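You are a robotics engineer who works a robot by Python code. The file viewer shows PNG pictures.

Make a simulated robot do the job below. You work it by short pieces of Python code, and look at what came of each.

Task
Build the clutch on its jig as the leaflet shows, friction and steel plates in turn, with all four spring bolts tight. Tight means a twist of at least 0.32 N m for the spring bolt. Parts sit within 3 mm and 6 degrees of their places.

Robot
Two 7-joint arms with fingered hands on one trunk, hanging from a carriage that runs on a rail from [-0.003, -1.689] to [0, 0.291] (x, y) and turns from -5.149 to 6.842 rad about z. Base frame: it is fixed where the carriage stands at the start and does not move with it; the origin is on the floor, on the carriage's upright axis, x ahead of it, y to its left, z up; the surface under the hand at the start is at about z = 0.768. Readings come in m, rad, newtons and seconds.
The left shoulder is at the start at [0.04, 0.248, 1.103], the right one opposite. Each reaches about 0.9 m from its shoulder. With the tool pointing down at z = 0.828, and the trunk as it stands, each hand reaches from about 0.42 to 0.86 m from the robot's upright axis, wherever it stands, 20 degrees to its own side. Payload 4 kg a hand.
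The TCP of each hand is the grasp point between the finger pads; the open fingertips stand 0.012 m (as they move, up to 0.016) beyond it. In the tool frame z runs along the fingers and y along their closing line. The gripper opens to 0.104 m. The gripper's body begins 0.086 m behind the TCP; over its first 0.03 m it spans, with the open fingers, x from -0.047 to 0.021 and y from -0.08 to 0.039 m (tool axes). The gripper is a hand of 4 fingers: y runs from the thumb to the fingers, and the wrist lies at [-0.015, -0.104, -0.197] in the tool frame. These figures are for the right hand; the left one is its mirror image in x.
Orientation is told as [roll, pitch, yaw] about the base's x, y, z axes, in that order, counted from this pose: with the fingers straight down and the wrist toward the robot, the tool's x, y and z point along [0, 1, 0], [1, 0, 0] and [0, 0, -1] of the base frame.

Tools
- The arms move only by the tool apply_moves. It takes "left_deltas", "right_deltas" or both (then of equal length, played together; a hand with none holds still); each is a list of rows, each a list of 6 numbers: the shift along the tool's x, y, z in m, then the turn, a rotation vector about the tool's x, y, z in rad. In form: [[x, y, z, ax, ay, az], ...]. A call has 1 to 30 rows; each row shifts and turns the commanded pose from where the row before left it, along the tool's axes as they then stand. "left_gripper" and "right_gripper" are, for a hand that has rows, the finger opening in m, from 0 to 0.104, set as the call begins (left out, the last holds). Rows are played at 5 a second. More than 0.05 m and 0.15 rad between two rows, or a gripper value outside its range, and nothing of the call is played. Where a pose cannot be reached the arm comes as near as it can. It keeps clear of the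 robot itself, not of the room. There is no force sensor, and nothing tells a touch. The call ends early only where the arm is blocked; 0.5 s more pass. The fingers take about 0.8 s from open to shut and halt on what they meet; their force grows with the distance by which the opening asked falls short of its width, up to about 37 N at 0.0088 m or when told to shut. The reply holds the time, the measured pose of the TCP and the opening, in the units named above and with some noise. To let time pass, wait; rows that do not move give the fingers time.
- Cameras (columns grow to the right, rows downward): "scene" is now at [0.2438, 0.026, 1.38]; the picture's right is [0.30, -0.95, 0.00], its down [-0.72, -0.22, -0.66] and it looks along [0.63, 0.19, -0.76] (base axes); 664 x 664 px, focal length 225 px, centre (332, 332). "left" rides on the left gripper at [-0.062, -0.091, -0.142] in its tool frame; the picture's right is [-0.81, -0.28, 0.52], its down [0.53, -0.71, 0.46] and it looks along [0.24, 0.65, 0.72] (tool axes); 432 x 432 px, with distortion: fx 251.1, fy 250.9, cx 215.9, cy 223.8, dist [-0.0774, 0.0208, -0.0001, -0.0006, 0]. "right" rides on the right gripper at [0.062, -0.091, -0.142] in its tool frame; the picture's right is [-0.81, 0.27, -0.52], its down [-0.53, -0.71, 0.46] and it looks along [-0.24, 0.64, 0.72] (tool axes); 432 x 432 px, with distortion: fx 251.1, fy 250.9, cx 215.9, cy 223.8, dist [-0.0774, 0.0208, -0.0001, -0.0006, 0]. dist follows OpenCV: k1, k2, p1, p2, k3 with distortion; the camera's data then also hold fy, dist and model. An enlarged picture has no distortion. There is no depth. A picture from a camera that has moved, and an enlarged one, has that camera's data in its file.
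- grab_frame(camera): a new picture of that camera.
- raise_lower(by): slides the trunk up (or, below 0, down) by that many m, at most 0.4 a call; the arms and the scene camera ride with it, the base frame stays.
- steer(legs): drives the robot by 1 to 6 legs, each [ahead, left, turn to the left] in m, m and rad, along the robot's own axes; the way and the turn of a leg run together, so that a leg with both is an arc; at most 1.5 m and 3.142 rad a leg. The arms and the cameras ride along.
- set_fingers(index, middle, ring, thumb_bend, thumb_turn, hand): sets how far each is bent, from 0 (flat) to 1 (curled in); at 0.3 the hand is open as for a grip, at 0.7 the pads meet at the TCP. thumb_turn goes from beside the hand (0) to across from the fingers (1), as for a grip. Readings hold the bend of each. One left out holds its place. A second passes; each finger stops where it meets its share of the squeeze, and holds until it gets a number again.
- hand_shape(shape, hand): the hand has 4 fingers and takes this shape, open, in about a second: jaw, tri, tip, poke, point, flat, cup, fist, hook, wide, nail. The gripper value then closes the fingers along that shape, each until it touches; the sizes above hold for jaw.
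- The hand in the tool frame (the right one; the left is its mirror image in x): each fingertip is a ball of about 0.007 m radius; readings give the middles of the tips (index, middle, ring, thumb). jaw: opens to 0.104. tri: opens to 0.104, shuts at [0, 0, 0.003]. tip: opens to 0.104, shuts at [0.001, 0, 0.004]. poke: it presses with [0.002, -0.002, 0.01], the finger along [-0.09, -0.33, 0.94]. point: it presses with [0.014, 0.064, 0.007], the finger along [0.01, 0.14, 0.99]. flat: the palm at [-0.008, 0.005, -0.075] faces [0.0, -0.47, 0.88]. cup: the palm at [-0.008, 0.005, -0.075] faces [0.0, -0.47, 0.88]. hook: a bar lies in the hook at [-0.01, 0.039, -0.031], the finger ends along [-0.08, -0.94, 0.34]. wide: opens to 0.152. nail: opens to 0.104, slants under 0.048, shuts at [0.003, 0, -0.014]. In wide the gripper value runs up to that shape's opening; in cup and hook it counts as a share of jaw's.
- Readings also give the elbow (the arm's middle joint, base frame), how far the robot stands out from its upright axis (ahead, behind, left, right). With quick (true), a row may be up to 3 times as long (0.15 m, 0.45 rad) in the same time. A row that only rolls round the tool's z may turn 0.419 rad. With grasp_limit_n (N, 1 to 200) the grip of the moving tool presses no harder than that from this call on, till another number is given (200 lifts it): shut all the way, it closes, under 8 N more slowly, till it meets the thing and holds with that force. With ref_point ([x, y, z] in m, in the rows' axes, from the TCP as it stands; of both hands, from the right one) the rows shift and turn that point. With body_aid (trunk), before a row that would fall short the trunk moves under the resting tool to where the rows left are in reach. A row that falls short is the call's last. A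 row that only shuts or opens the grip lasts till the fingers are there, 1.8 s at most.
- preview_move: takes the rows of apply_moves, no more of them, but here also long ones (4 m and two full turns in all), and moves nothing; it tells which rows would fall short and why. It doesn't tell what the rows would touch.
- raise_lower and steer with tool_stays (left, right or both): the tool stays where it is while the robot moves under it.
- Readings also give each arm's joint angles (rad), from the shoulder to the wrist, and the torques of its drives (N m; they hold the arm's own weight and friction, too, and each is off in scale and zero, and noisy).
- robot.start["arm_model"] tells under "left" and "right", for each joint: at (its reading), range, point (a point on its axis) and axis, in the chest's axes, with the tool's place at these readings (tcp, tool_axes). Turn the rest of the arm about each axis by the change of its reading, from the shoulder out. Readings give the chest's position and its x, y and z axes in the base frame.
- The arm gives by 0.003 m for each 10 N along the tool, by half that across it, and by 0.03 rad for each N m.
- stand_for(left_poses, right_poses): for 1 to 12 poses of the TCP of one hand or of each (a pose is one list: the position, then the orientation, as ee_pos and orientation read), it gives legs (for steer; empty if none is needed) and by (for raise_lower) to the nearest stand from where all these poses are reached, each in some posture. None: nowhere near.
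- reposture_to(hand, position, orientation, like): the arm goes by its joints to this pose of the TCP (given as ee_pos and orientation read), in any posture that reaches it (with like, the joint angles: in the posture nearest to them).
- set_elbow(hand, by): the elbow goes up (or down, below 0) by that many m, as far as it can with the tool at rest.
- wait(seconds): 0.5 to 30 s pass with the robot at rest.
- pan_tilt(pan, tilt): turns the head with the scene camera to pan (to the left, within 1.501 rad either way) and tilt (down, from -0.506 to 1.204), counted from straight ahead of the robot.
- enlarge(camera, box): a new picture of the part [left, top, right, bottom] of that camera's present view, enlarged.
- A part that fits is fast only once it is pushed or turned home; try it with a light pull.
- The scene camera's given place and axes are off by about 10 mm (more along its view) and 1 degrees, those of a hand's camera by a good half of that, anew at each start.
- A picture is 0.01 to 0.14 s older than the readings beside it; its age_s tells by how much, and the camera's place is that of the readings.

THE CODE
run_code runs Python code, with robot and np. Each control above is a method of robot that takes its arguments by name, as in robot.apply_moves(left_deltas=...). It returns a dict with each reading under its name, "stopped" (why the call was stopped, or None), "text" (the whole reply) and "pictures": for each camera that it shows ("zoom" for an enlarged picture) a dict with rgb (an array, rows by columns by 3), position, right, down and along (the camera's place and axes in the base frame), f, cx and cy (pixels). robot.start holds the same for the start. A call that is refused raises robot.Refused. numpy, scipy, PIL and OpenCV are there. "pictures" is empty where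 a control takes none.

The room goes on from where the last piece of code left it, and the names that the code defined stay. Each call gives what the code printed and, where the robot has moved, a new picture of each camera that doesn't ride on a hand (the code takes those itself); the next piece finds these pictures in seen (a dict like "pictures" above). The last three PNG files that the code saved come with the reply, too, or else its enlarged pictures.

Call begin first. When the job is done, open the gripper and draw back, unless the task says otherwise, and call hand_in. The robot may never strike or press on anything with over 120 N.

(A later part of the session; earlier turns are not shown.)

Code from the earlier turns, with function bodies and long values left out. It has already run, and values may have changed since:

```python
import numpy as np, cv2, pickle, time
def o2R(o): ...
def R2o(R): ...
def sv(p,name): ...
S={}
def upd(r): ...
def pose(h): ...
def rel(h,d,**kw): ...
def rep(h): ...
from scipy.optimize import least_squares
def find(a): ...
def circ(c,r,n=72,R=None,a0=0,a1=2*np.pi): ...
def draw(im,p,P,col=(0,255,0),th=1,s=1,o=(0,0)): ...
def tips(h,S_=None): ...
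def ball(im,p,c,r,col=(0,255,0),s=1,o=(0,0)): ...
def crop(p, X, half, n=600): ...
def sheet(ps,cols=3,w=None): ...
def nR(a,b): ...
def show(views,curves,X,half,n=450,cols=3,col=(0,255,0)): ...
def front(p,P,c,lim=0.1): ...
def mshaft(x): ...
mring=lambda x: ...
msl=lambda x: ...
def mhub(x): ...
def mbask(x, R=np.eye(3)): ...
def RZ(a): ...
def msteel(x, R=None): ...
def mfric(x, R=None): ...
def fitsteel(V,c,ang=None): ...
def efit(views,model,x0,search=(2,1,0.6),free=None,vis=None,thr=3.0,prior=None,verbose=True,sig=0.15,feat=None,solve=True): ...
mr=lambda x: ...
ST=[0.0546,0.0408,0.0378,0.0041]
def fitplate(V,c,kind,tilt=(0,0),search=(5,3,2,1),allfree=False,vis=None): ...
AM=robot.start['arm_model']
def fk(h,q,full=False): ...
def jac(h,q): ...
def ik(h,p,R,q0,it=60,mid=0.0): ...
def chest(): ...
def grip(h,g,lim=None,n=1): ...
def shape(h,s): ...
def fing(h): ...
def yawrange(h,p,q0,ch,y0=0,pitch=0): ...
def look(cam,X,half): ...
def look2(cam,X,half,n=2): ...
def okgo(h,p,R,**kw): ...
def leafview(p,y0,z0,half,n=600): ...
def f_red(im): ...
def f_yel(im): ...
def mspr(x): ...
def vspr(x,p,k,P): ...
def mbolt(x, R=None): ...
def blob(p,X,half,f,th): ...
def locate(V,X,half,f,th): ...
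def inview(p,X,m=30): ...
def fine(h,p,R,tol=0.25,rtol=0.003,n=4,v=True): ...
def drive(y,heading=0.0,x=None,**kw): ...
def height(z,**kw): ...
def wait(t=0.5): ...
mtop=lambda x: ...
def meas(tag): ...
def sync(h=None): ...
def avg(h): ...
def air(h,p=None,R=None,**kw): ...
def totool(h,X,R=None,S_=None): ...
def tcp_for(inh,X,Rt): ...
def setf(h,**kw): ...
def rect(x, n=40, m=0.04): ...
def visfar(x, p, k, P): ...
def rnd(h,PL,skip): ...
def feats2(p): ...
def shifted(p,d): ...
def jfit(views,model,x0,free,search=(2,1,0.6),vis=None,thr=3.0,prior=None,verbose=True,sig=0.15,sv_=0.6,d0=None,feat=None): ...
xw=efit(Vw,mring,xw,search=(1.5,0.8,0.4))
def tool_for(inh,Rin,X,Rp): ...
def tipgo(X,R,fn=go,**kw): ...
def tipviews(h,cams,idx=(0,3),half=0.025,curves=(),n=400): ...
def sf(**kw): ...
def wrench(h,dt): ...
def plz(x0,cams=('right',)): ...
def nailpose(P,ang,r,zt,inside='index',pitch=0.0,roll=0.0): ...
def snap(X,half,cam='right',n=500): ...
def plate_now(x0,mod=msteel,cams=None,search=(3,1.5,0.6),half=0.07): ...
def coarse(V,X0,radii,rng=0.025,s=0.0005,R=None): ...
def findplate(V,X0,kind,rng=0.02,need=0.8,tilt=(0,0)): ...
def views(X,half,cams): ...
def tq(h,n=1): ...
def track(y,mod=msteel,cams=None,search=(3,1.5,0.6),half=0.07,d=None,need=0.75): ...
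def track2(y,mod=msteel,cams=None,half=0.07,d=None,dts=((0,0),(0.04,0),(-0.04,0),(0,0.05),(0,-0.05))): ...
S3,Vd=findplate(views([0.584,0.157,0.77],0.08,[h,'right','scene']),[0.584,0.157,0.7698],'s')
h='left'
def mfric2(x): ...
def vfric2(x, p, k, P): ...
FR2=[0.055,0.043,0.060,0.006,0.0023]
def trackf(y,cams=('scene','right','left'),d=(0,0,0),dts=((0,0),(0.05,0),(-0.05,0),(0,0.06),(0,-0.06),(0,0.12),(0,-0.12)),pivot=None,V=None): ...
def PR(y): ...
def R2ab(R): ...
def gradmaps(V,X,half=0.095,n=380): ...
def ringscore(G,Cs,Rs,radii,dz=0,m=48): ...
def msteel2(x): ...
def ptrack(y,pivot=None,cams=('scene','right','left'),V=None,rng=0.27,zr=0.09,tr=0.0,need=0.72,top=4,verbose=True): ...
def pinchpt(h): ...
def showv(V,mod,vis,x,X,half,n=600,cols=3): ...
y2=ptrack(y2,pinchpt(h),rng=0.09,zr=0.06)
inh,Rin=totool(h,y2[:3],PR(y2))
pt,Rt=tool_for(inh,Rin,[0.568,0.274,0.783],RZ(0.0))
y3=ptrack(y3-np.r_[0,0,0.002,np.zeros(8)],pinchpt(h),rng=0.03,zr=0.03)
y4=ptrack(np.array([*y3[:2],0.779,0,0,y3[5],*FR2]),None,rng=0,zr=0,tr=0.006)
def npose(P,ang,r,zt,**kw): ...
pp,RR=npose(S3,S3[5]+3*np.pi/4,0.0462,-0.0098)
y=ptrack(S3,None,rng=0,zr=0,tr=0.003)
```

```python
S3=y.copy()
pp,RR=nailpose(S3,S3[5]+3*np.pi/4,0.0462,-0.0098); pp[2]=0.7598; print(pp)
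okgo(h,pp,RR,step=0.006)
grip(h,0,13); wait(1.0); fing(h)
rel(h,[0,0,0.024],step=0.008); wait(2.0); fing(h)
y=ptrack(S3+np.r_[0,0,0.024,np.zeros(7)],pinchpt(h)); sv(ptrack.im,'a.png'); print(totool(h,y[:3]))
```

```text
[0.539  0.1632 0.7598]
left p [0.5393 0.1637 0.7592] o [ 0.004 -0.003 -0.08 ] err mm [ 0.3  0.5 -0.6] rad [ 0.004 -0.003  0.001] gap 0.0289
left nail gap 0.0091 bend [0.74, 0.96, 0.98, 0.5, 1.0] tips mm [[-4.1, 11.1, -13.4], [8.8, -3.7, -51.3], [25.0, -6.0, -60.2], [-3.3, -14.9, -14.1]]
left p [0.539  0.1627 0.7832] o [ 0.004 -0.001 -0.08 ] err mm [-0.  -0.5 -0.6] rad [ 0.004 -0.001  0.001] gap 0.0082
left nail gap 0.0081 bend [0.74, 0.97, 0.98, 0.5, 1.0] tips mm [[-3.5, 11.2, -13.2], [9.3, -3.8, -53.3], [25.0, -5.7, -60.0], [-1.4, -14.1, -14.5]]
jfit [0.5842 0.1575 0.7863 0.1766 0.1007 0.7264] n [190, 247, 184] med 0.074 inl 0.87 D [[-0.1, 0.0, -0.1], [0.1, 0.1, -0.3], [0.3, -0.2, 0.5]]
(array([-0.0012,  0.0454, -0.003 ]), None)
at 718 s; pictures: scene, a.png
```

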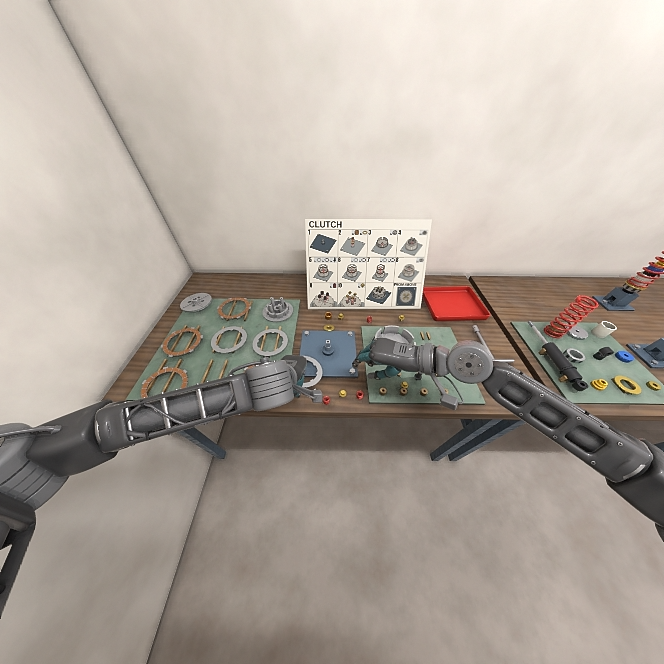

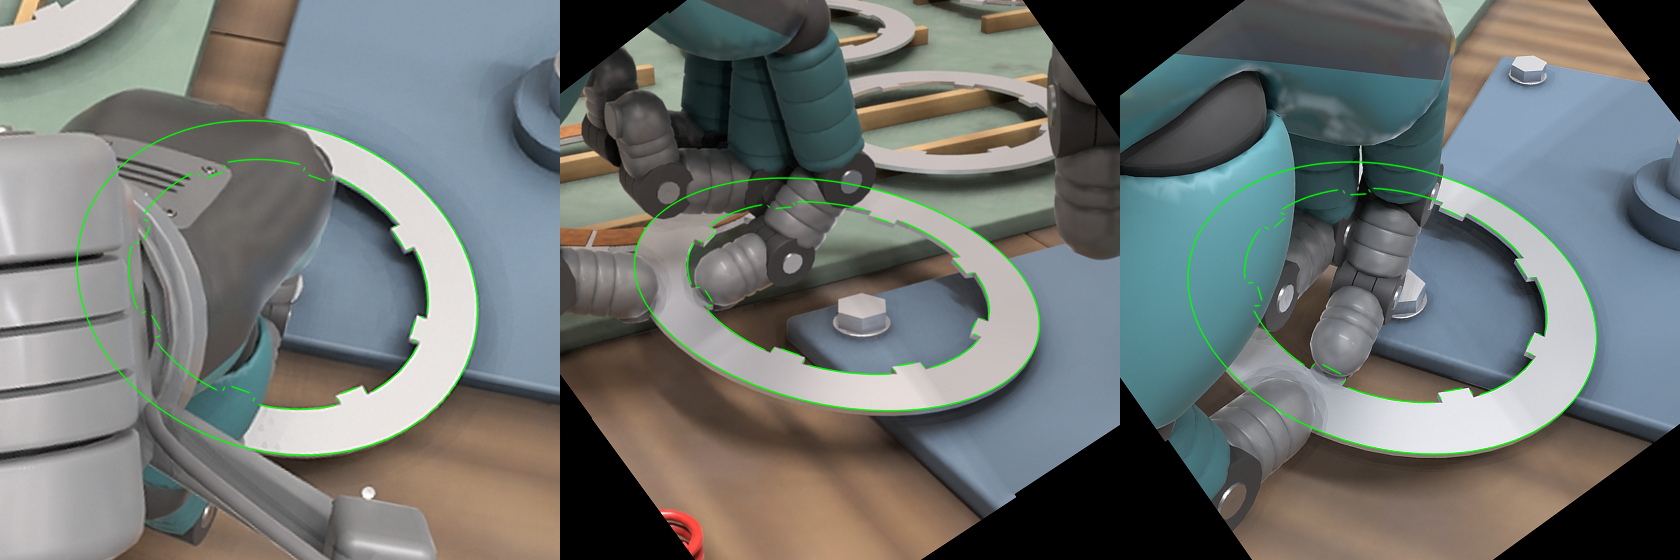

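```python
def carry(h,y,X,ang,tilt=(0,0),step=0.02,rstep=0.06):
    inh,Rin=totool(h,y[:3],PR(y)); pt,Rt=tool_for(inh,Rin,X,nR(*tilt)@RZ(ang))
    okgo(h,pt,Rt,step=step,rstep=rstep); z=y.copy(); z[:3]=X; z[3:5]=tilt; z[5]=ang; return z
rel(h,[0,0,0.022],step=0.011); y[2]+=0.022
y=carry(h,y,[0.575,0.2,0.815],np.pi/4)
y=carry(h,y,[0.572,0.408,0.80],np.pi/4)
y=ptrack(y,pinchpt(h),cams=('scene','left'),rng=0.15); sv(ptrack.im,'a.png'); fing(h)
```

```text
left p [0.539  0.1628 0.8051] o [ 0.004 -0.003 -0.08 ] err mm [-0.  -0.4 -0.7] rad [ 0.004 -0.003  0.001] gap 0.0081
left p [0.5297 0.2017 0.8063] o [-0.162 -0.12  -0.007] err mm [-0.6  0.1 -0.2] rad [ 0.003 -0.003  0.004] gap 0.0081
left p [0.5261 0.4097 0.7897] o [-0.163 -0.12  -0.007] err mm [-0.6  0.  -1.6] rad [-0.001  0.    -0.   ] gap 0.0082
jfit [ 0.5703  0.4081  0.8005 -0.0008 -0.0125  0.7871] n [229, 177] med 0.084 inl 0.90 D [[0.0, -0.0, -0.0], [-0.2, 0.2, 0.0]]
left nail gap 0.0082 bend [0.74, 0.97, 0.98, 0.5, 1.0] tips mm [[-3.5, 11.2, -13.2], [9.3, -3.8, -53.3], [25.0, -5.7, -60.0], [-1.4, -14.1, -14.5]]
at 722 s; pictures: scene, a.png
```

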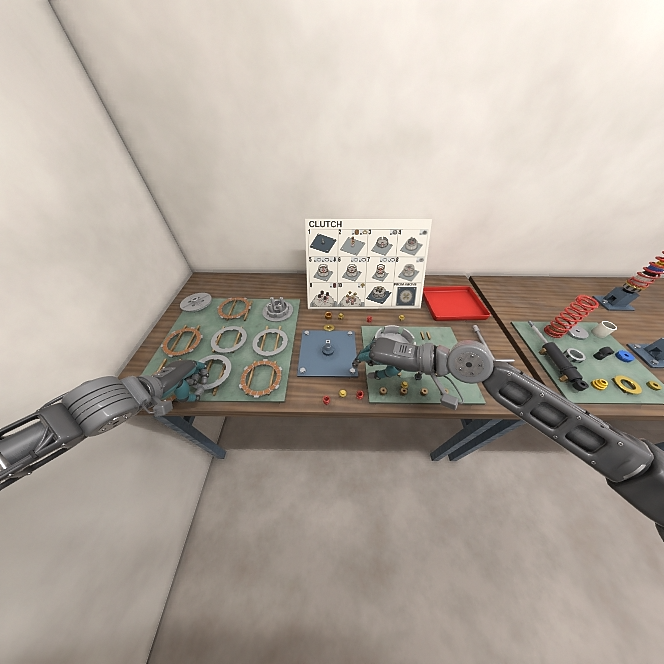

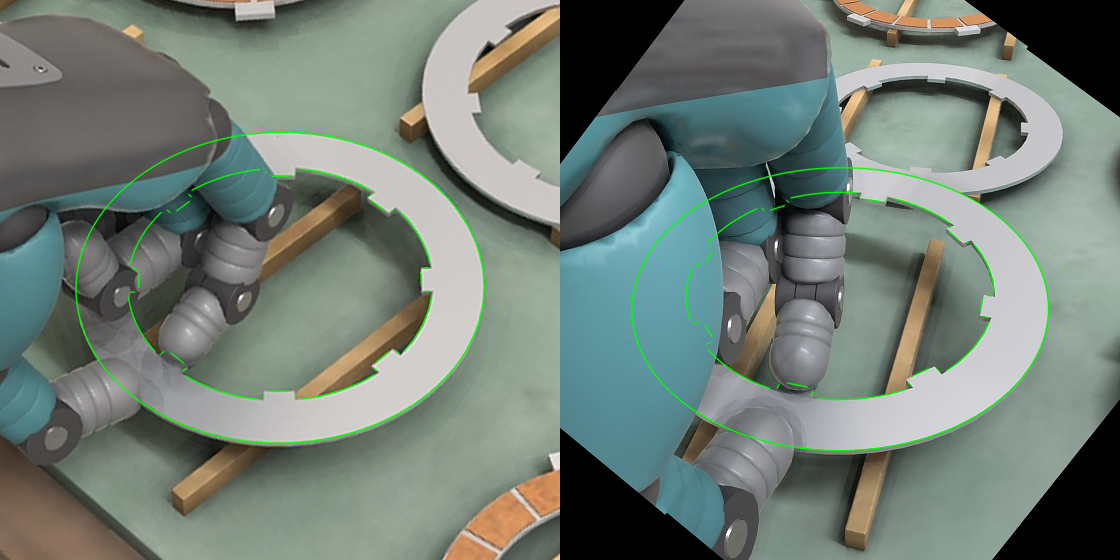

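```python
y=carry(h,y,[0.572,0.409,0.7795],np.pi/4,step=0.008)
y=ptrack(y,pinchpt(h),cams=('scene','left'),rng=0.06)
grip(h,0.032,200); wait(); fing(h)
rel(h,[0,0,0.02],step=0.01)
S3=ptrack(np.array([*y[:2],0.7777,0,0,y[5],*ST]),None,cams=('scene','left'),rng=0,zr=0,tr=0.0045); sv(ptrack.im,'a.png')
air(h,[0.60,0.30,0.88],[0,0,-0.6])
# reach check for the washer with the trunk turned
def reach(h,p,R,cy,hd,cz,q0=None):
    Rc=RZ(hd); c0,Rc0=chest(); base=np.array([0,c0[1],0]); 
    off=Rc0.T@(c0-np.array([S_base[0],S_base[1],c0[2]]))
    c=np.array([0,cy,cz])+Rc@off
    q,e=ik(h,Rc.T@(np.array(p)-c),Rc.T@(R if np.ndim(R)==2 else o2R(R)),S[h+'_joint angles'] if q0 is None else q0,it=80,mid=0.05)
    return q.round(2),round(e,4)
print(S['chest position'],S['chest axes'],[k for k in S]); print(np.array(AM['left']['range']).round(2).tolist(),np.array(AM['right']['range']).round(2).tolist())
```

```text
left p [0.5273 0.4104 0.7689] o [-0.164 -0.106 -0.007] err mm [-0.3 -0.3 -0.3] rad [-0.002  0.001  0.002] gap 0.0082
jfit [0.5703 0.4088 0.779  0.0024 0.0016 0.7872] n [241, 180] med 0.086 inl 0.86 D [[0.2, -0.2, -0.0], [-0.7, 0.9, 0.2]]
left nail gap 0.0322 bend [0.69, 0.93, 0.95, 0.5, 1.0] tips mm [[-1.4, 23.4, -13.2], [9.5, -4.1, -48.6], [25.1, -7.4, -56.0], [-2.4, -24.2, -14.8]]
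left p [0.5276 0.4103 0.7887] o [-0.163 -0.106 -0.004] err mm [-0.  -0.4 -0.5] rad [-0.001  0.001  0.005] gap 0.0322
jfit [ 0.5715  0.4089  0.7782 -0.0001  0.001   0.7871] n [244, 204] med 0.090 inl 0.88 D [[-0.1, -0.0, -0.0], [0.2, 0.1, 0.0]]
left p [0.5991 0.3    0.8799] o [ 0.001  0.003 -0.6  ] err mm [-0.9 -0.  -0.1] rad [ 0.003  0.002 -0.   ] gap 0.0322
[-0.0009, 0.0817, 1.0628] [[1.0, 0.0001, -0.0003], [-0.0001, 1.0, 0.0002], [0.0003, -0.0002, 1.0]] ['stopped', 'time_s', 'left_ee_pos', 'left_orientation', 'left_finger_gap', 'left_shape', 'left_bend', 'left_fingertips', 'left_joint angles', 'left_joint torques', 'left_elbow', 'right_ee_pos', 'right_orientation', 'right_finger_gap', 'right_shape', 'right_bend', 'right_fingertips', 'right_joint angles', 'right_joint torques', 'right_elbow', 'trunk travel left (down, up)', 'robot x, y, heading', 'stands out', 'chest position', 'chest axes', 'head pan, tilt', "right joints allow a turn about the tool's z of", "left joints allow a turn about the tool's z of"]
[[-1.15, 2.97], [-0.4, 2.57], [-2.57, 2.57], [0.03, 2.51], [-2.86, 2.86], [-2.01, 2.01], [-3.0, 3.0]] [[-1.15, 2.97], [-0.4, 2.57], [-2.57, 2.57], [0.03, 2.51], [-2.86, 2.86], [-2.01, 2.01], [-3.0, 3.0]]
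at 728 s; pictures: scene, a.png
```

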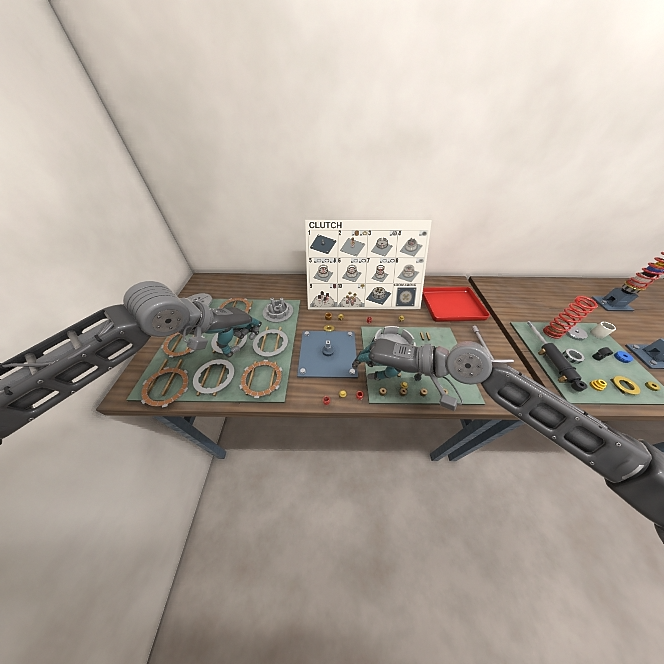

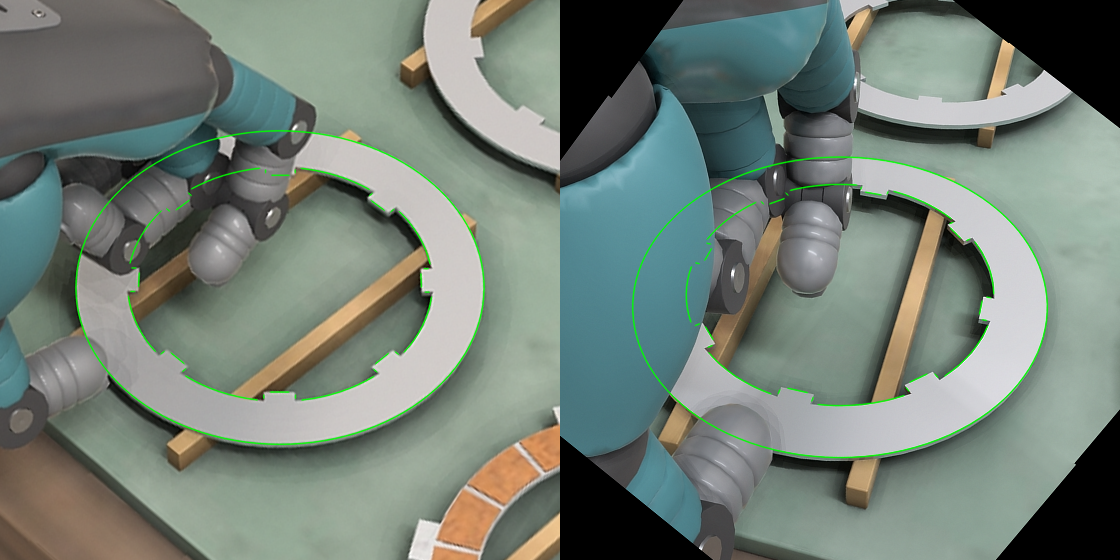

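```python
def reach(h,p,R,cy,hd,cz,q0=None):
    Rc=RZ(hd); c=np.array([0,cy,cz])
    q,e=ik(h,Rc.T@(np.array(p)-c),Rc.T@(R if np.ndim(R)==2 else o2R(R)),S[h+'_joint angles'] if q0 is None else q0,it=80,mid=0.05)
    return q.round(2),round(e,4)
for hd in(-0.35,-0.5):
    print(hd,reach('left',[0.768,0.087,0.757],[0,0,-1.57],0.08,hd,1.06),reach('left',[0.823,0.09,0.772],[0,0,-0.8],0.08,hd,1.06),reach('left',[0.6655,0.089,0.83],[0,0,-1.57],0.08,hd,1.06),reach('right',[0.66,-0.03,0.85],[0,-0.5,0.95],0.08,hd,1.06),sep='\n')
air('right',[0.62,-0.04,0.87],[0,-0.5,0.95])
air(h,[0.62,0.27,0.88],[0,0,-0.9])
drive(chest()[0][1],-0.45,tool_stays='both')
upd(robot.pan_tilt(pan=0.6,tilt=0.85)); rep('left'); rep('right')
for g in(0.046,0.042,0.036,0.030):
    grip(h,g,200); wait(); fing(h)
```

```text
-0.35
(array([ 1.33,  0.33, -1.08,  0.32,  1.74, -1.32, -1.38]), np.float64(0.0002))
(array([ 1.29,  0.49, -1.18,  0.69,  1.44, -0.93, -0.37]), np.float64(0.0))
(array([ 1.25,  0.82, -1.17,  1.34,  1.78, -1.22, -0.82]), np.float64(0.0))
(array([ 1.15,  0.16, -1.04,  1.04,  1.74, -0.8 , -0.86]), np.float64(0.0))
-0.5
(array([ 1.19,  0.75, -1.1 ,  0.83,  1.82, -1.24, -1.17]), np.float64(0.0))
(array([ 1.22,  0.83, -1.2 ,  1.  ,  1.44, -0.9 , -0.21]), np.float64(0.0))
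(array([ 1.2 ,  1.1 , -1.16,  1.51,  1.84, -1.15, -0.78]), np.float64(0.0))
(array([ 1.21, -0.13, -1.01,  0.72,  1.8 , -0.88, -1.05]), np.float64(0.0))
right p [ 0.62   -0.0383  0.8714] o [ 0.006 -0.498  0.951] err mm [0.  1.7 1.4] rad [0.001 0.005 0.004] gap 0.0272
left p [0.6206 0.2702 0.8801] o [ 0.     0.    -0.899] err mm [0.6 0.2 0.1] rad [ 0.    -0.     0.001] gap 0.0322
chest [0.0005, 0.0805, 1.0559] hd -0.447 elbows [0.2887, 0.5787, 1.0639] [0.1954, -0.3211, 0.9622]
left p [0.62   0.2712 0.8807] o [-0.003  0.002 -0.896] err mm [-0.2 -0.4 -0.2] rad [ 0.002  0.001 -0.001] gap 0.0322
right p [ 0.6199 -0.0363  0.8707] o [-0.001 -0.5    0.957] err mm [0.1 0.  0.1] rad [0. 0. 0.] gap 0.0272
left nail gap 0.0454 bend [0.61, 0.93, 0.95, 0.4, 1.0] tips mm [[-1.8, 29.1, -13.6], [9.5, -4.1, -48.6], [25.1, -7.4, -56.0], [-1.3, -31.4, -14.3]]
left nail gap 0.0429 bend [0.63, 0.93, 0.95, 0.41, 1.0] tips mm [[-0.2, 27.5, -14.6], [8.8, -3.8, -47.9], [25.4, -6.8, -55.0], [-1.0, -29.2, -14.9]]
left nail gap 0.0364 bend [0.67, 0.93, 0.95, 0.47, 1.0] tips mm [[-2.2, 25.3, -14.0], [8.5, -4.9, -47.7], [25.3, -6.7, -56.0], [-1.3, -25.9, -14.8]]
left nail gap 0.0301 bend [0.7, 0.93, 0.95, 0.5, 1.0] tips mm [[-1.9, 22.2, -13.3], [8.5, -4.9, -47.7], [24.8, -7.1, -55.2], [-2.1, -23.0, -15.1]]
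at 742 s; pictures: scene
```

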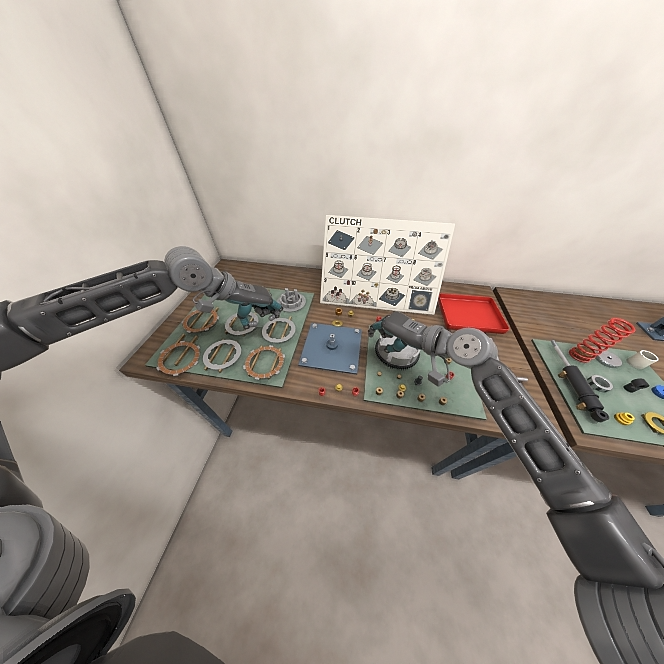

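```python
RW=o2R([0,0,-1.52]); pw=np.array([xw[0],xw[1],0.7575])+RW[:,0]*0.0022+RW[:,1]*0.0008
air(h,[0.74,0.14,0.86],RW,grip=0.046)
air(h,pw+[0,0,0.06],RW)
air(h,pw+[0,0,0.012],RW)
air('right',[0.665,-0.03,0.86],[0,-0.5,0.8])
V=views(xw[:3],0.04,['scene','right','left'])
yw,Vc=jfit(V,mring,xw,range(5),search=(2,1,0.6))
sv(show(Vc,mring(yw),yw[:3],0.045,600),'a.png'); fing(h); print(tips(h),S['left_joint angles'],S['left_elbow'])
```

```text
left p [0.7398 0.1415 0.8586] o [ 0.002  0.003 -1.519] err mm [-0.2  1.5 -1.4] rad [ 0.003 -0.002  0.001] gap 0.0455
left p [0.7705 0.0861 0.8188] o [-0.001 -0.001 -1.519] err mm [ 0.2 -0.6  1.3] rad [-0.001  0.001  0.001] gap 0.0455
left p [0.7698 0.0877 0.7679] o [ 0.001 -0.001 -1.519] err mm [-0.5  1.  -1.6] rad [-0.001 -0.001  0.001] gap 0.0455
right p [ 0.6632 -0.0304  0.859 ] o [ 0.003 -0.498  0.803] err mm [-1.8 -0.4 -1. ] rad [0.    0.003 0.004] gap 0.0272
jfit [ 0.7673  0.0874  0.7663 -0.0052  0.2456] n [86, 39, 83] med 0.081 inl 0.92 D [[0.2, 0.2, 0.2], [-0.3, -0.3, -0.8], [-0.5, -0.5, -0.1]]
left nail gap 0.0455 bend [0.61, 0.93, 0.95, 0.4, 1.0] tips mm [[-1.0, 30.3, -14.0], [8.5, -4.9, -47.7], [24.8, -7.1, -55.2], [-1.2, -30.8, -15.6]]
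[[0.7704 0.0574 0.7824]
 [0.778  0.0931 0.8161]
 [0.7941 0.0961 0.8236]
 [0.767  0.1184 0.784 ]] [1.25, 0.661, -1.136, 0.761, 1.806, -1.23, -1.133] [0.4564, 0.3337, 0.9834]
at 746 s; pictures: scene, a.png
```

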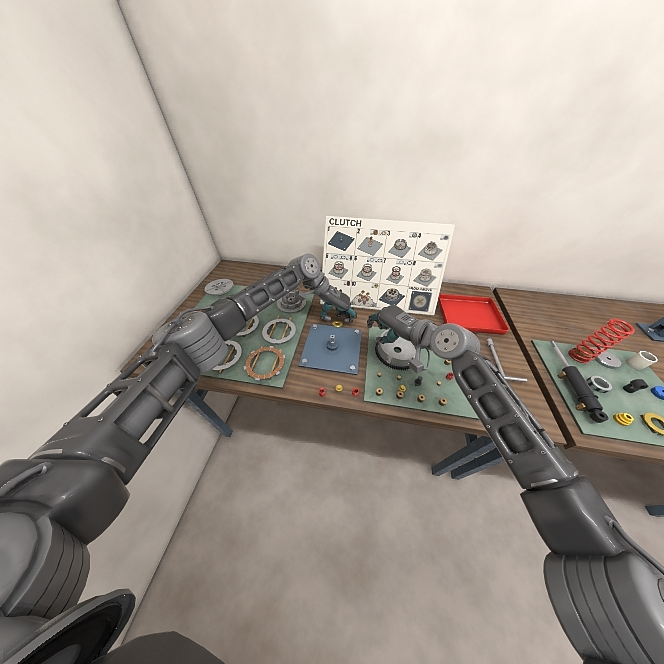

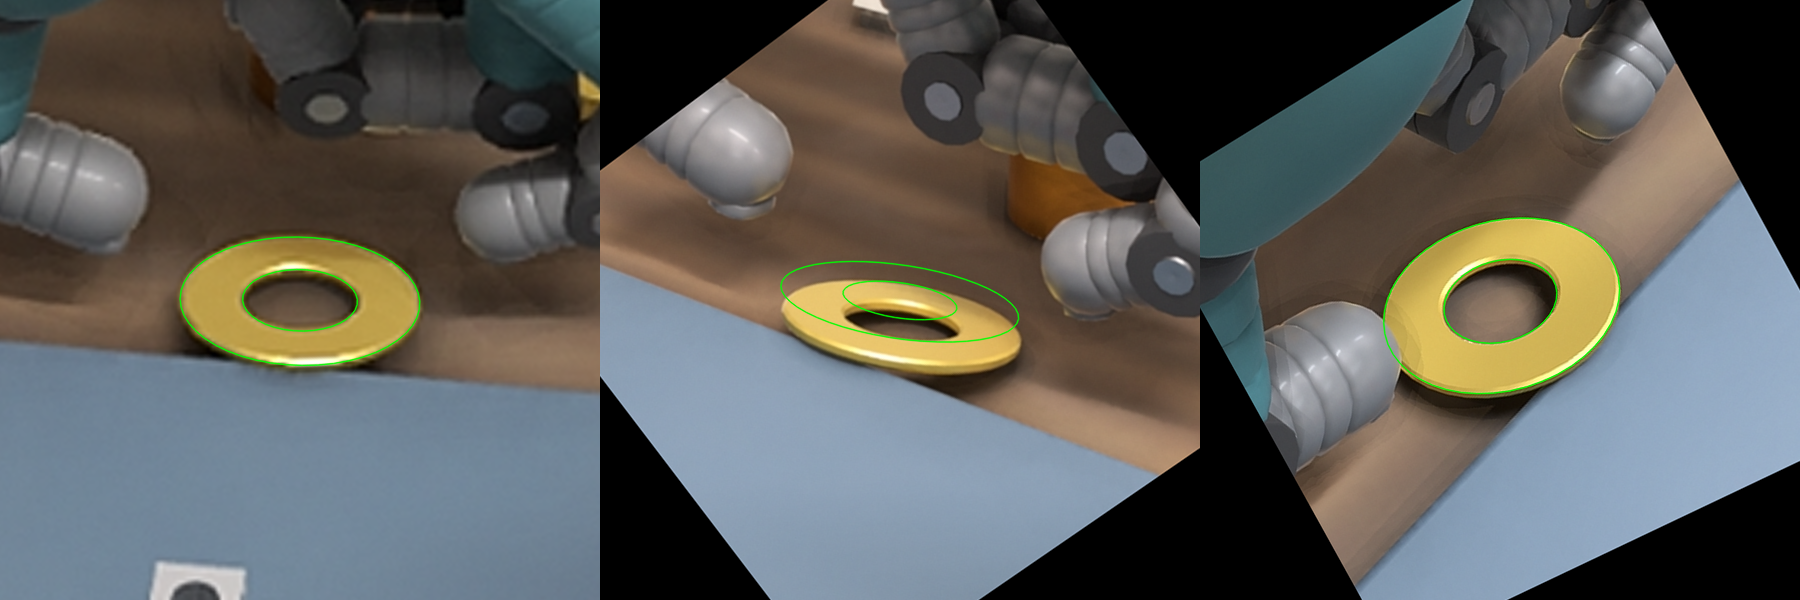

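```python
pw2=pw.copy(); pw2[0]-=0.001; pw2[2]=0.7568
okgo(h,pw2,RW,step=0.006); print(tips(h)[[0,3]])
V0=views(xw[:3],0.04,['scene','right'])
grip(h,0,8); wait(1.5); fing(h)
V1=views(xw[:3],0.04,['scene','right'])
rel(h,[0,0,0.016],step=0.008); wait(1.5); fing(h)
V=views(xw[:3]+[0,0,0.016],0.04,['scene','right'])
sv(sheet([crop(v,xw[:3]+[0,0,0.008],0.04,500) for v in [V0[0],V1[0],V[0],V0[1],V1[1],V[1]]]),'a.png')
```

```text
left p [0.7699 0.0858 0.759 ] o [ 0.001 -0.001 -1.519] err mm [ 0.6 -0.9  2.2] rad [-0.001 -0.001  0.001] gap 0.0455
[[0.7705 0.0555 0.773 ]
 [0.7671 0.1165 0.7746]]
left nail gap 0.0287 bend [0.71, 1.0, 1.0, 0.5, 1.0] tips mm [[-2.0, 21.8, -12.4], [9.4, -3.3, -58.7], [25.3, -4.9, -64.9], [-2.8, -24.0, -13.7]]
left p [0.7687 0.0859 0.7729] o [ 0.001 -0.001 -1.519] err mm [-0.6 -0.8  0.1] rad [-0.001 -0.001  0.001] gap 0.0184
left nail gap 0.0002 bend [0.77, 0.95, 0.98, 0.5, 1.0] tips mm [[-3.6, 2.7, -13.6], [9.5, -2.6, -51.2], [25.3, -7.0, -58.5], [-2.1, -7.0, -14.9]]
at 752 s; pictures: scene, a.png
```

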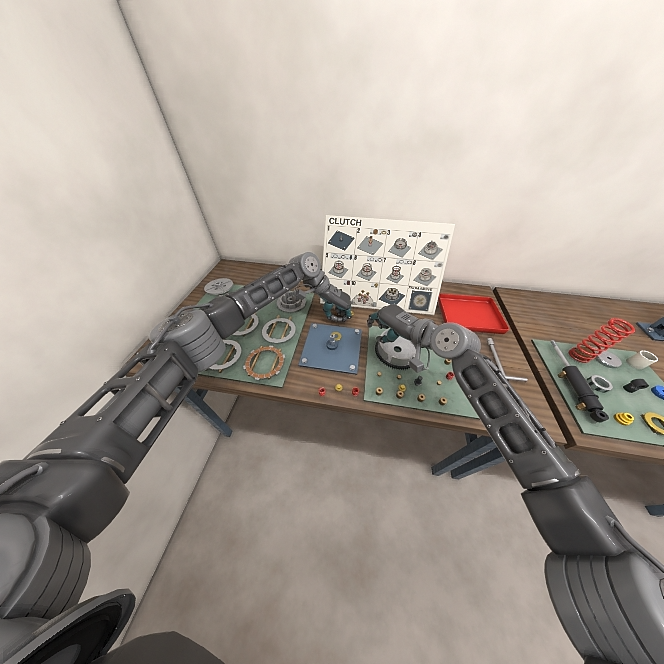

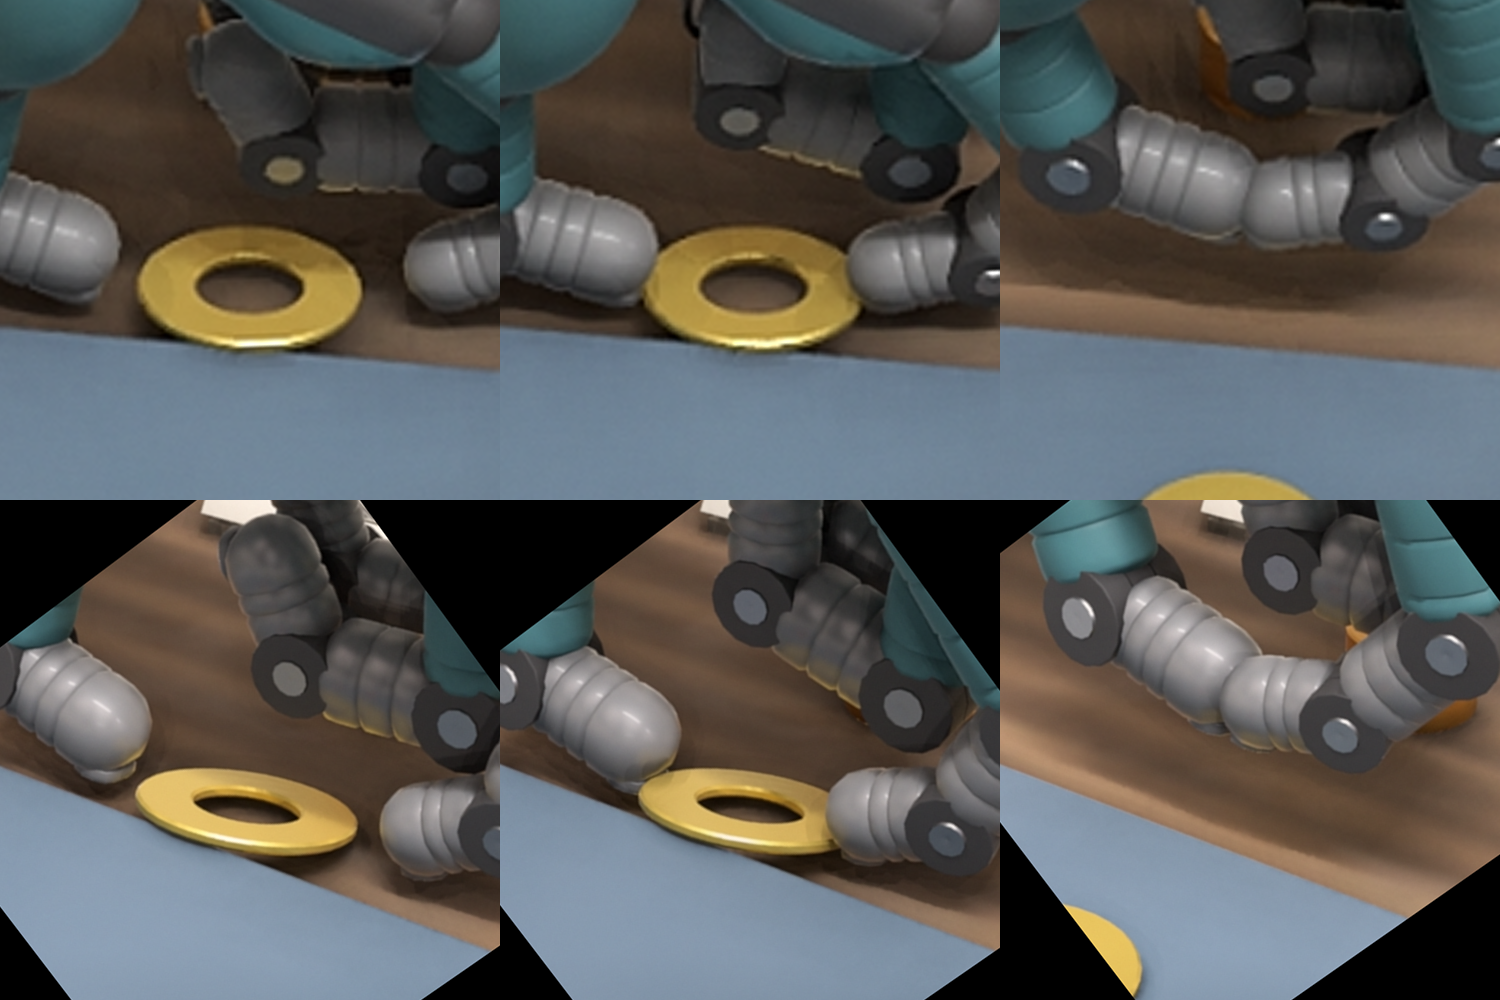

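```python
air(h,[0.74,0.13,0.86],RW,grip=0.046); wait()
V=views([0.70,0.09,0.775],0.06,['scene','right','left'])
sv(sheet([crop(v,[0.70,0.09,0.775],0.07,600) for v in V]),'a.png')
print(locate(V[:2],[0.71,0.09,0.772],0.04,f_yel,60))
```

```text
left p [0.7383 0.1291 0.86  ] o [ 0.002  0.001 -1.52 ] err mm [-1.7 -0.9  0. ] rad [ 0.001 -0.002 -0.   ] gap 0.0442
(array([0.7033, 0.0793, 0.7716]), array([2.4151, 2.4151]))
at 754 s; pictures: scene, a.png
```

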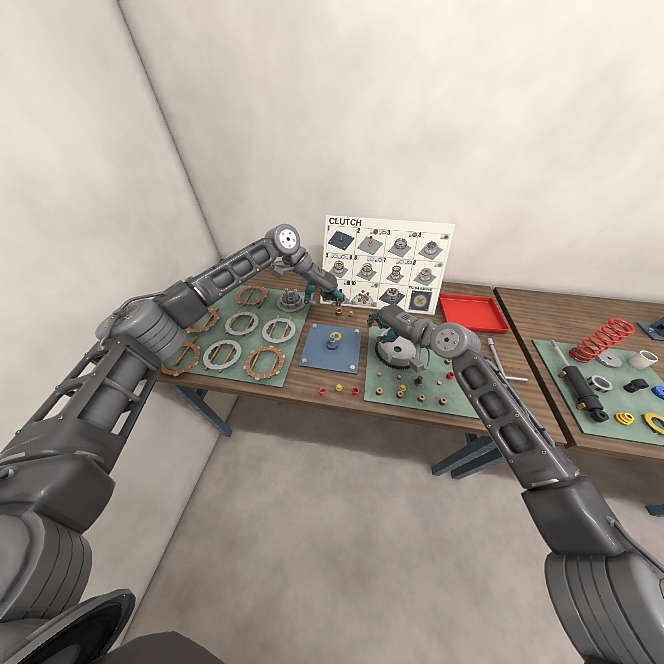

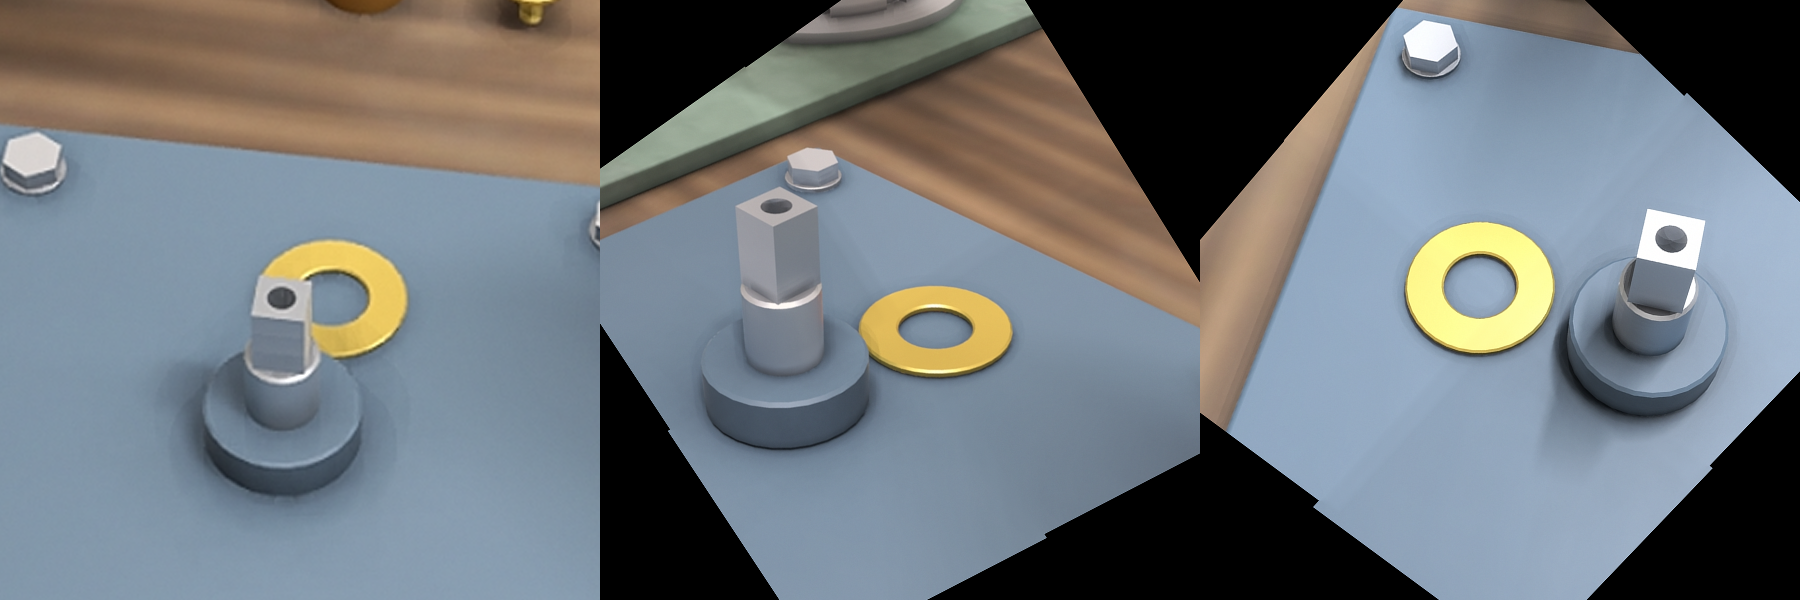

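```python
code='''
def mwash(x): # cx cy ztop a b ro ri th
    R=nR(x[3],x[4]); c=np.array(x[:3]); d=R[:,2]
    return [circ(c-d*0.0003,x[5],72,R),circ(c-d*(x[7]-0.0003),x[5],72,R),circ(c-d*0.0003,x[6],48,R),circ(c-d*(x[7]-0.0003),x[6],48,R)]
def vwash(x,p,k,P):
    R=nR(x[3],x[4]); Q=(P-np.array(x[:3]))@R; v=(p['position']-P)@R; n=Q*[1,1,0]*(1 if k<2 else -1)
    fr=(n*v).sum(1)>0
    return fr if k%2 else ~fr
def pinchpose(h,X,yaw,zt,roll=-0.14,pitch=0.0,xt=-0.0022,yt=-0.001):
    s=1 if h=='left' else -1
    R=o2R([s*roll,pitch,yaw]); return np.array(X,float)-R@np.array([s*xt,yt,zt]),R
'''
open('lib17.py','w').write(code); exec(code)
w0=np.array([0.704,0.082,0.770,0,0,0.018,0.0086,0.002])
w0[:3]=coarse(V,w0[:3],[0.018,0.0086],0.008)
w1,Vc=jfit(V,mwash,w0,[0,1,2,5,6,7],search=(1.5,1,0.5),vis=vwash); print(w1)
pw,RW=pinchpose(h,[w1[0],w1[1],0.768],-1.65,-0.0060)
air(h,pw+[0,0,0.08],RW); air(h,pw+[0,0,0.007],RW); wait()
air('right',[0.66,-0.035,0.85],[0,-0.5,0.9]); wait()
V=views(w1[:3],0.04,['scene','right','left'])
w2,Vc=jfit(V,mwash,w1,[0,1,2],search=(1.5,0.6),vis=vwash)
out=[]
T=tips(h)
for v in Vc:
    q=crop(v,w1[:3]+[0,0,0.008],0.042,640)
    for k in(0,3): ball(q['rgb'],q,T[k],0.007 if k==0 else 0.008,(255,0,0))
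    for P in mwash(w2)[::2]: draw(q['rgb'],q,P)
    out.append(q)
sv(sheet(out),'a.png'); fing(h); print(T[[0,3]])
```

```text
jfit [0.7068 0.0836 0.769  0.0178 0.0091 0.0013] n [102, 122, 122] med 0.060 inl 0.95 D [[-0.3, 0.1, -0.2], [1.0, -0.1, 1.0], [0.3, -0.3, 0.0]]
[0.7068 0.0836 0.769  0.     0.     0.0178 0.0091 0.0013]
left p [0.7075 0.0814 0.8408] o [-0.146  0.002 -1.648] err mm [-0.5 -1.1 -1. ] rad [0.002 0.006 0.002] gap 0.0442
left p [0.7089 0.0831 0.7678] o [-0.14  -0.002 -1.649] err mm [ 0.9  0.6 -1. ] rad [-0.002  0.     0.001] gap 0.0442
right p [ 0.6598 -0.0361  0.8518] o [ 0.002 -0.5    0.902] err mm [-0.2 -1.1  1.8] rad [0.001 0.001 0.003] gap 0.0272
jfit [0.7065 0.0835 0.7696] n [108, 120, 122] med 0.047 inl 0.90 D [[-0.1, -0.1, -0.1], [-0.1, 0.3, 0.3], [0.7, 0.0, 0.2]]
left nail gap 0.0442 bend [0.61, 0.93, 0.95, 0.4, 1.0] tips mm [[-1.2, 30.0, -14.1], [8.5, -4.2, -47.1], [24.6, -7.3, -55.2], [-1.4, -30.3, -13.7]]
[[0.706  0.0533 0.7834]
 [0.7105 0.1134 0.7829]]
at 758 s; pictures: scene, a.png
```

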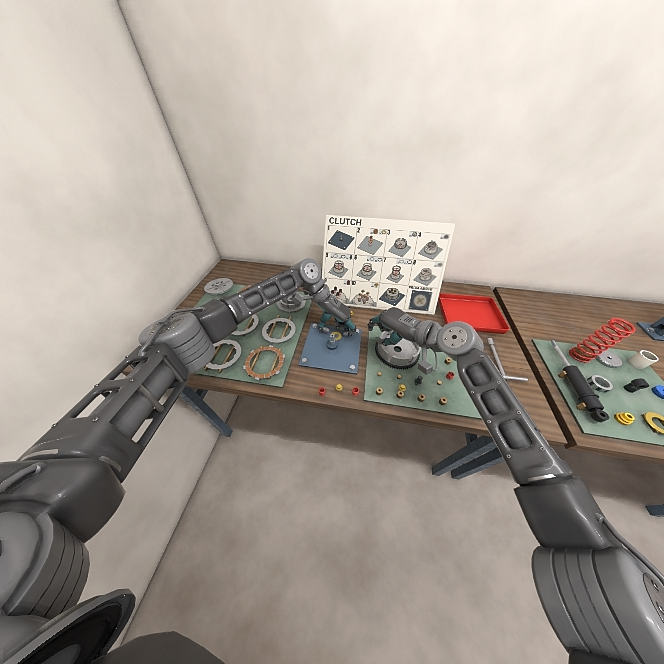

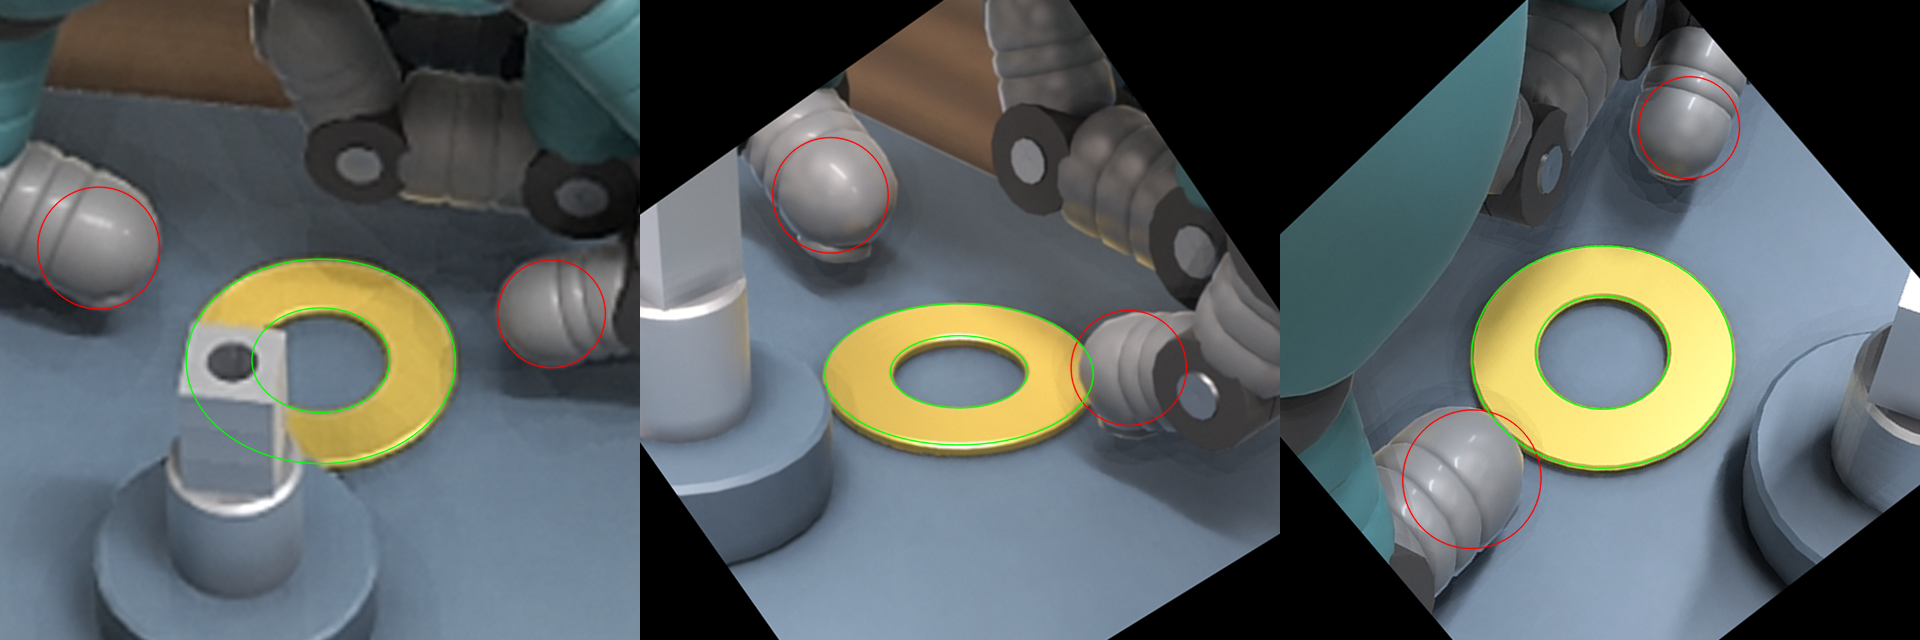

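```python
code='''
def fitball(V,c0,r,axis,freer=False,search=(3,1.5,0.8),lim=-0.15,dbg=None):
    c=np.array(c0,float); axis=np.array(axis)/np.linalg.norm(axis)
    for sr in search:
        obs=[]
        for p in V:
            q=crop(p,c,0.014,200); im=cv2.GaussianBlur(q['rgb'].astype(np.float32),(0,0),1.5); k=200/0.028
            a=np.linspace(0,2*np.pi,48,endpoint=False); n3=np.cos(a)[:,None]*q['right']+np.sin(a)[:,None]*q['down']
            s=np.arange(-sr-.3,sr+.31,0.07)/1000; rr=(r+s)*k
            pr=cv2.remap(im,(99.5+np.cos(a)[:,None]*rr).astype(np.float32),(99.5+np.sin(a)[:,None]*rr).astype(np.float32),cv2.INTER_LINEAR)
            ch=pr/(pr.sum(2,keepdims=True)+20)*500
            g=np.hypot(np.linalg.norm(np.gradient(pr,axis=1),axis=2)*0.5,np.linalg.norm(np.gradient(ch,axis=1),axis=2)*1.5)
            j=(g*np.exp(-.5*(s*1000/sr)**2)).argmax(1); gg=g[np.arange(48),j]
            m=(n3@axis>lim)&(gg>0.6)&(pr.max(2).min(1)>0)
            if m.sum()>3:
                D=q['along']+((r+s[j])/np.linalg.norm(c-q['position']))[:,None]*n3; obs.append((q['position'],(D/np.linalg.norm(D,axis=1,keepdims=True))[m]))
        f=lambda y:np.concatenate([np.linalg.norm(np.cross(y[:3]-o,D),axis=1)-(y[3] if freer else r) for o,D in obs]+[(y[:3]-c0)*0.05,[(y[3]-r)*0.1]])*1000
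        so=least_squares(f,np.r_[c,r],loss='cauchy',f_scale=max(0.15,sr*0.2),x_scale=0.001); c=so.x[:3]
        if freer: r=so.x[3]
    fitball.r=r; fitball.inl=np.mean(np.abs(so.fun[:-4])<0.3); return c
def vtips(h,V,r=(0.0069,0.0078),freer=False,idx=(0,3)):
    T=tips(h); R=pose(h)[1]; o=[]
    for k,rr in zip(idx,r):
        sg=1 if k==3 else -1; ax=R[:,1]*sg*0.9+R[:,2]*0.3 if S[h+'_shape']=='nail' else R[:,1]*sg*0.4+R[:,2]
        c=fitball(V,T[k],rr,ax,freer); o.append(c); print('tip',k,c.round(4),'d tool mm',(R.T@(c-T[k])*1000).round(1),'r %.4f inl %.2f'%(fitball.r,fitball.inl))
    return np.array(o)
def showt(V,X,half,C,curves=(),r=(0.0069,0.0078),n=600):
    out=[]
    for v in V:
        q=crop(v,X,half,n)
        for c,rr in zip(C,r): ball(q['rgb'],q,c,rr,(255,0,0))
        for P in curves: draw(q['rgb'],q,P)
        out.append(q)
    return sheet(out)
'''
open('lib18.py','w').write(code); exec(code)
C=vtips(h,Vc,freer=True); print(C.mean(0)-w2[:3])
sv(showt(Vc,w1[:3]+[0,0,0.008],0.042,C,mwash(w2)[::2],n=640),'a.png')
```

```text
tip 0 [0.7073 0.0529 0.7825] d tool mm [1.5 0.2 0.7] r 0.0073 inl 0.85
tip 3 [0.7124 0.1139 0.7828] d tool mm [ 1.9 -0.7 -0.2] r 0.0082 inl 0.81
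[ 0.0034 -0.0001  0.013 ]
at 758 s; pictures: a.png
```

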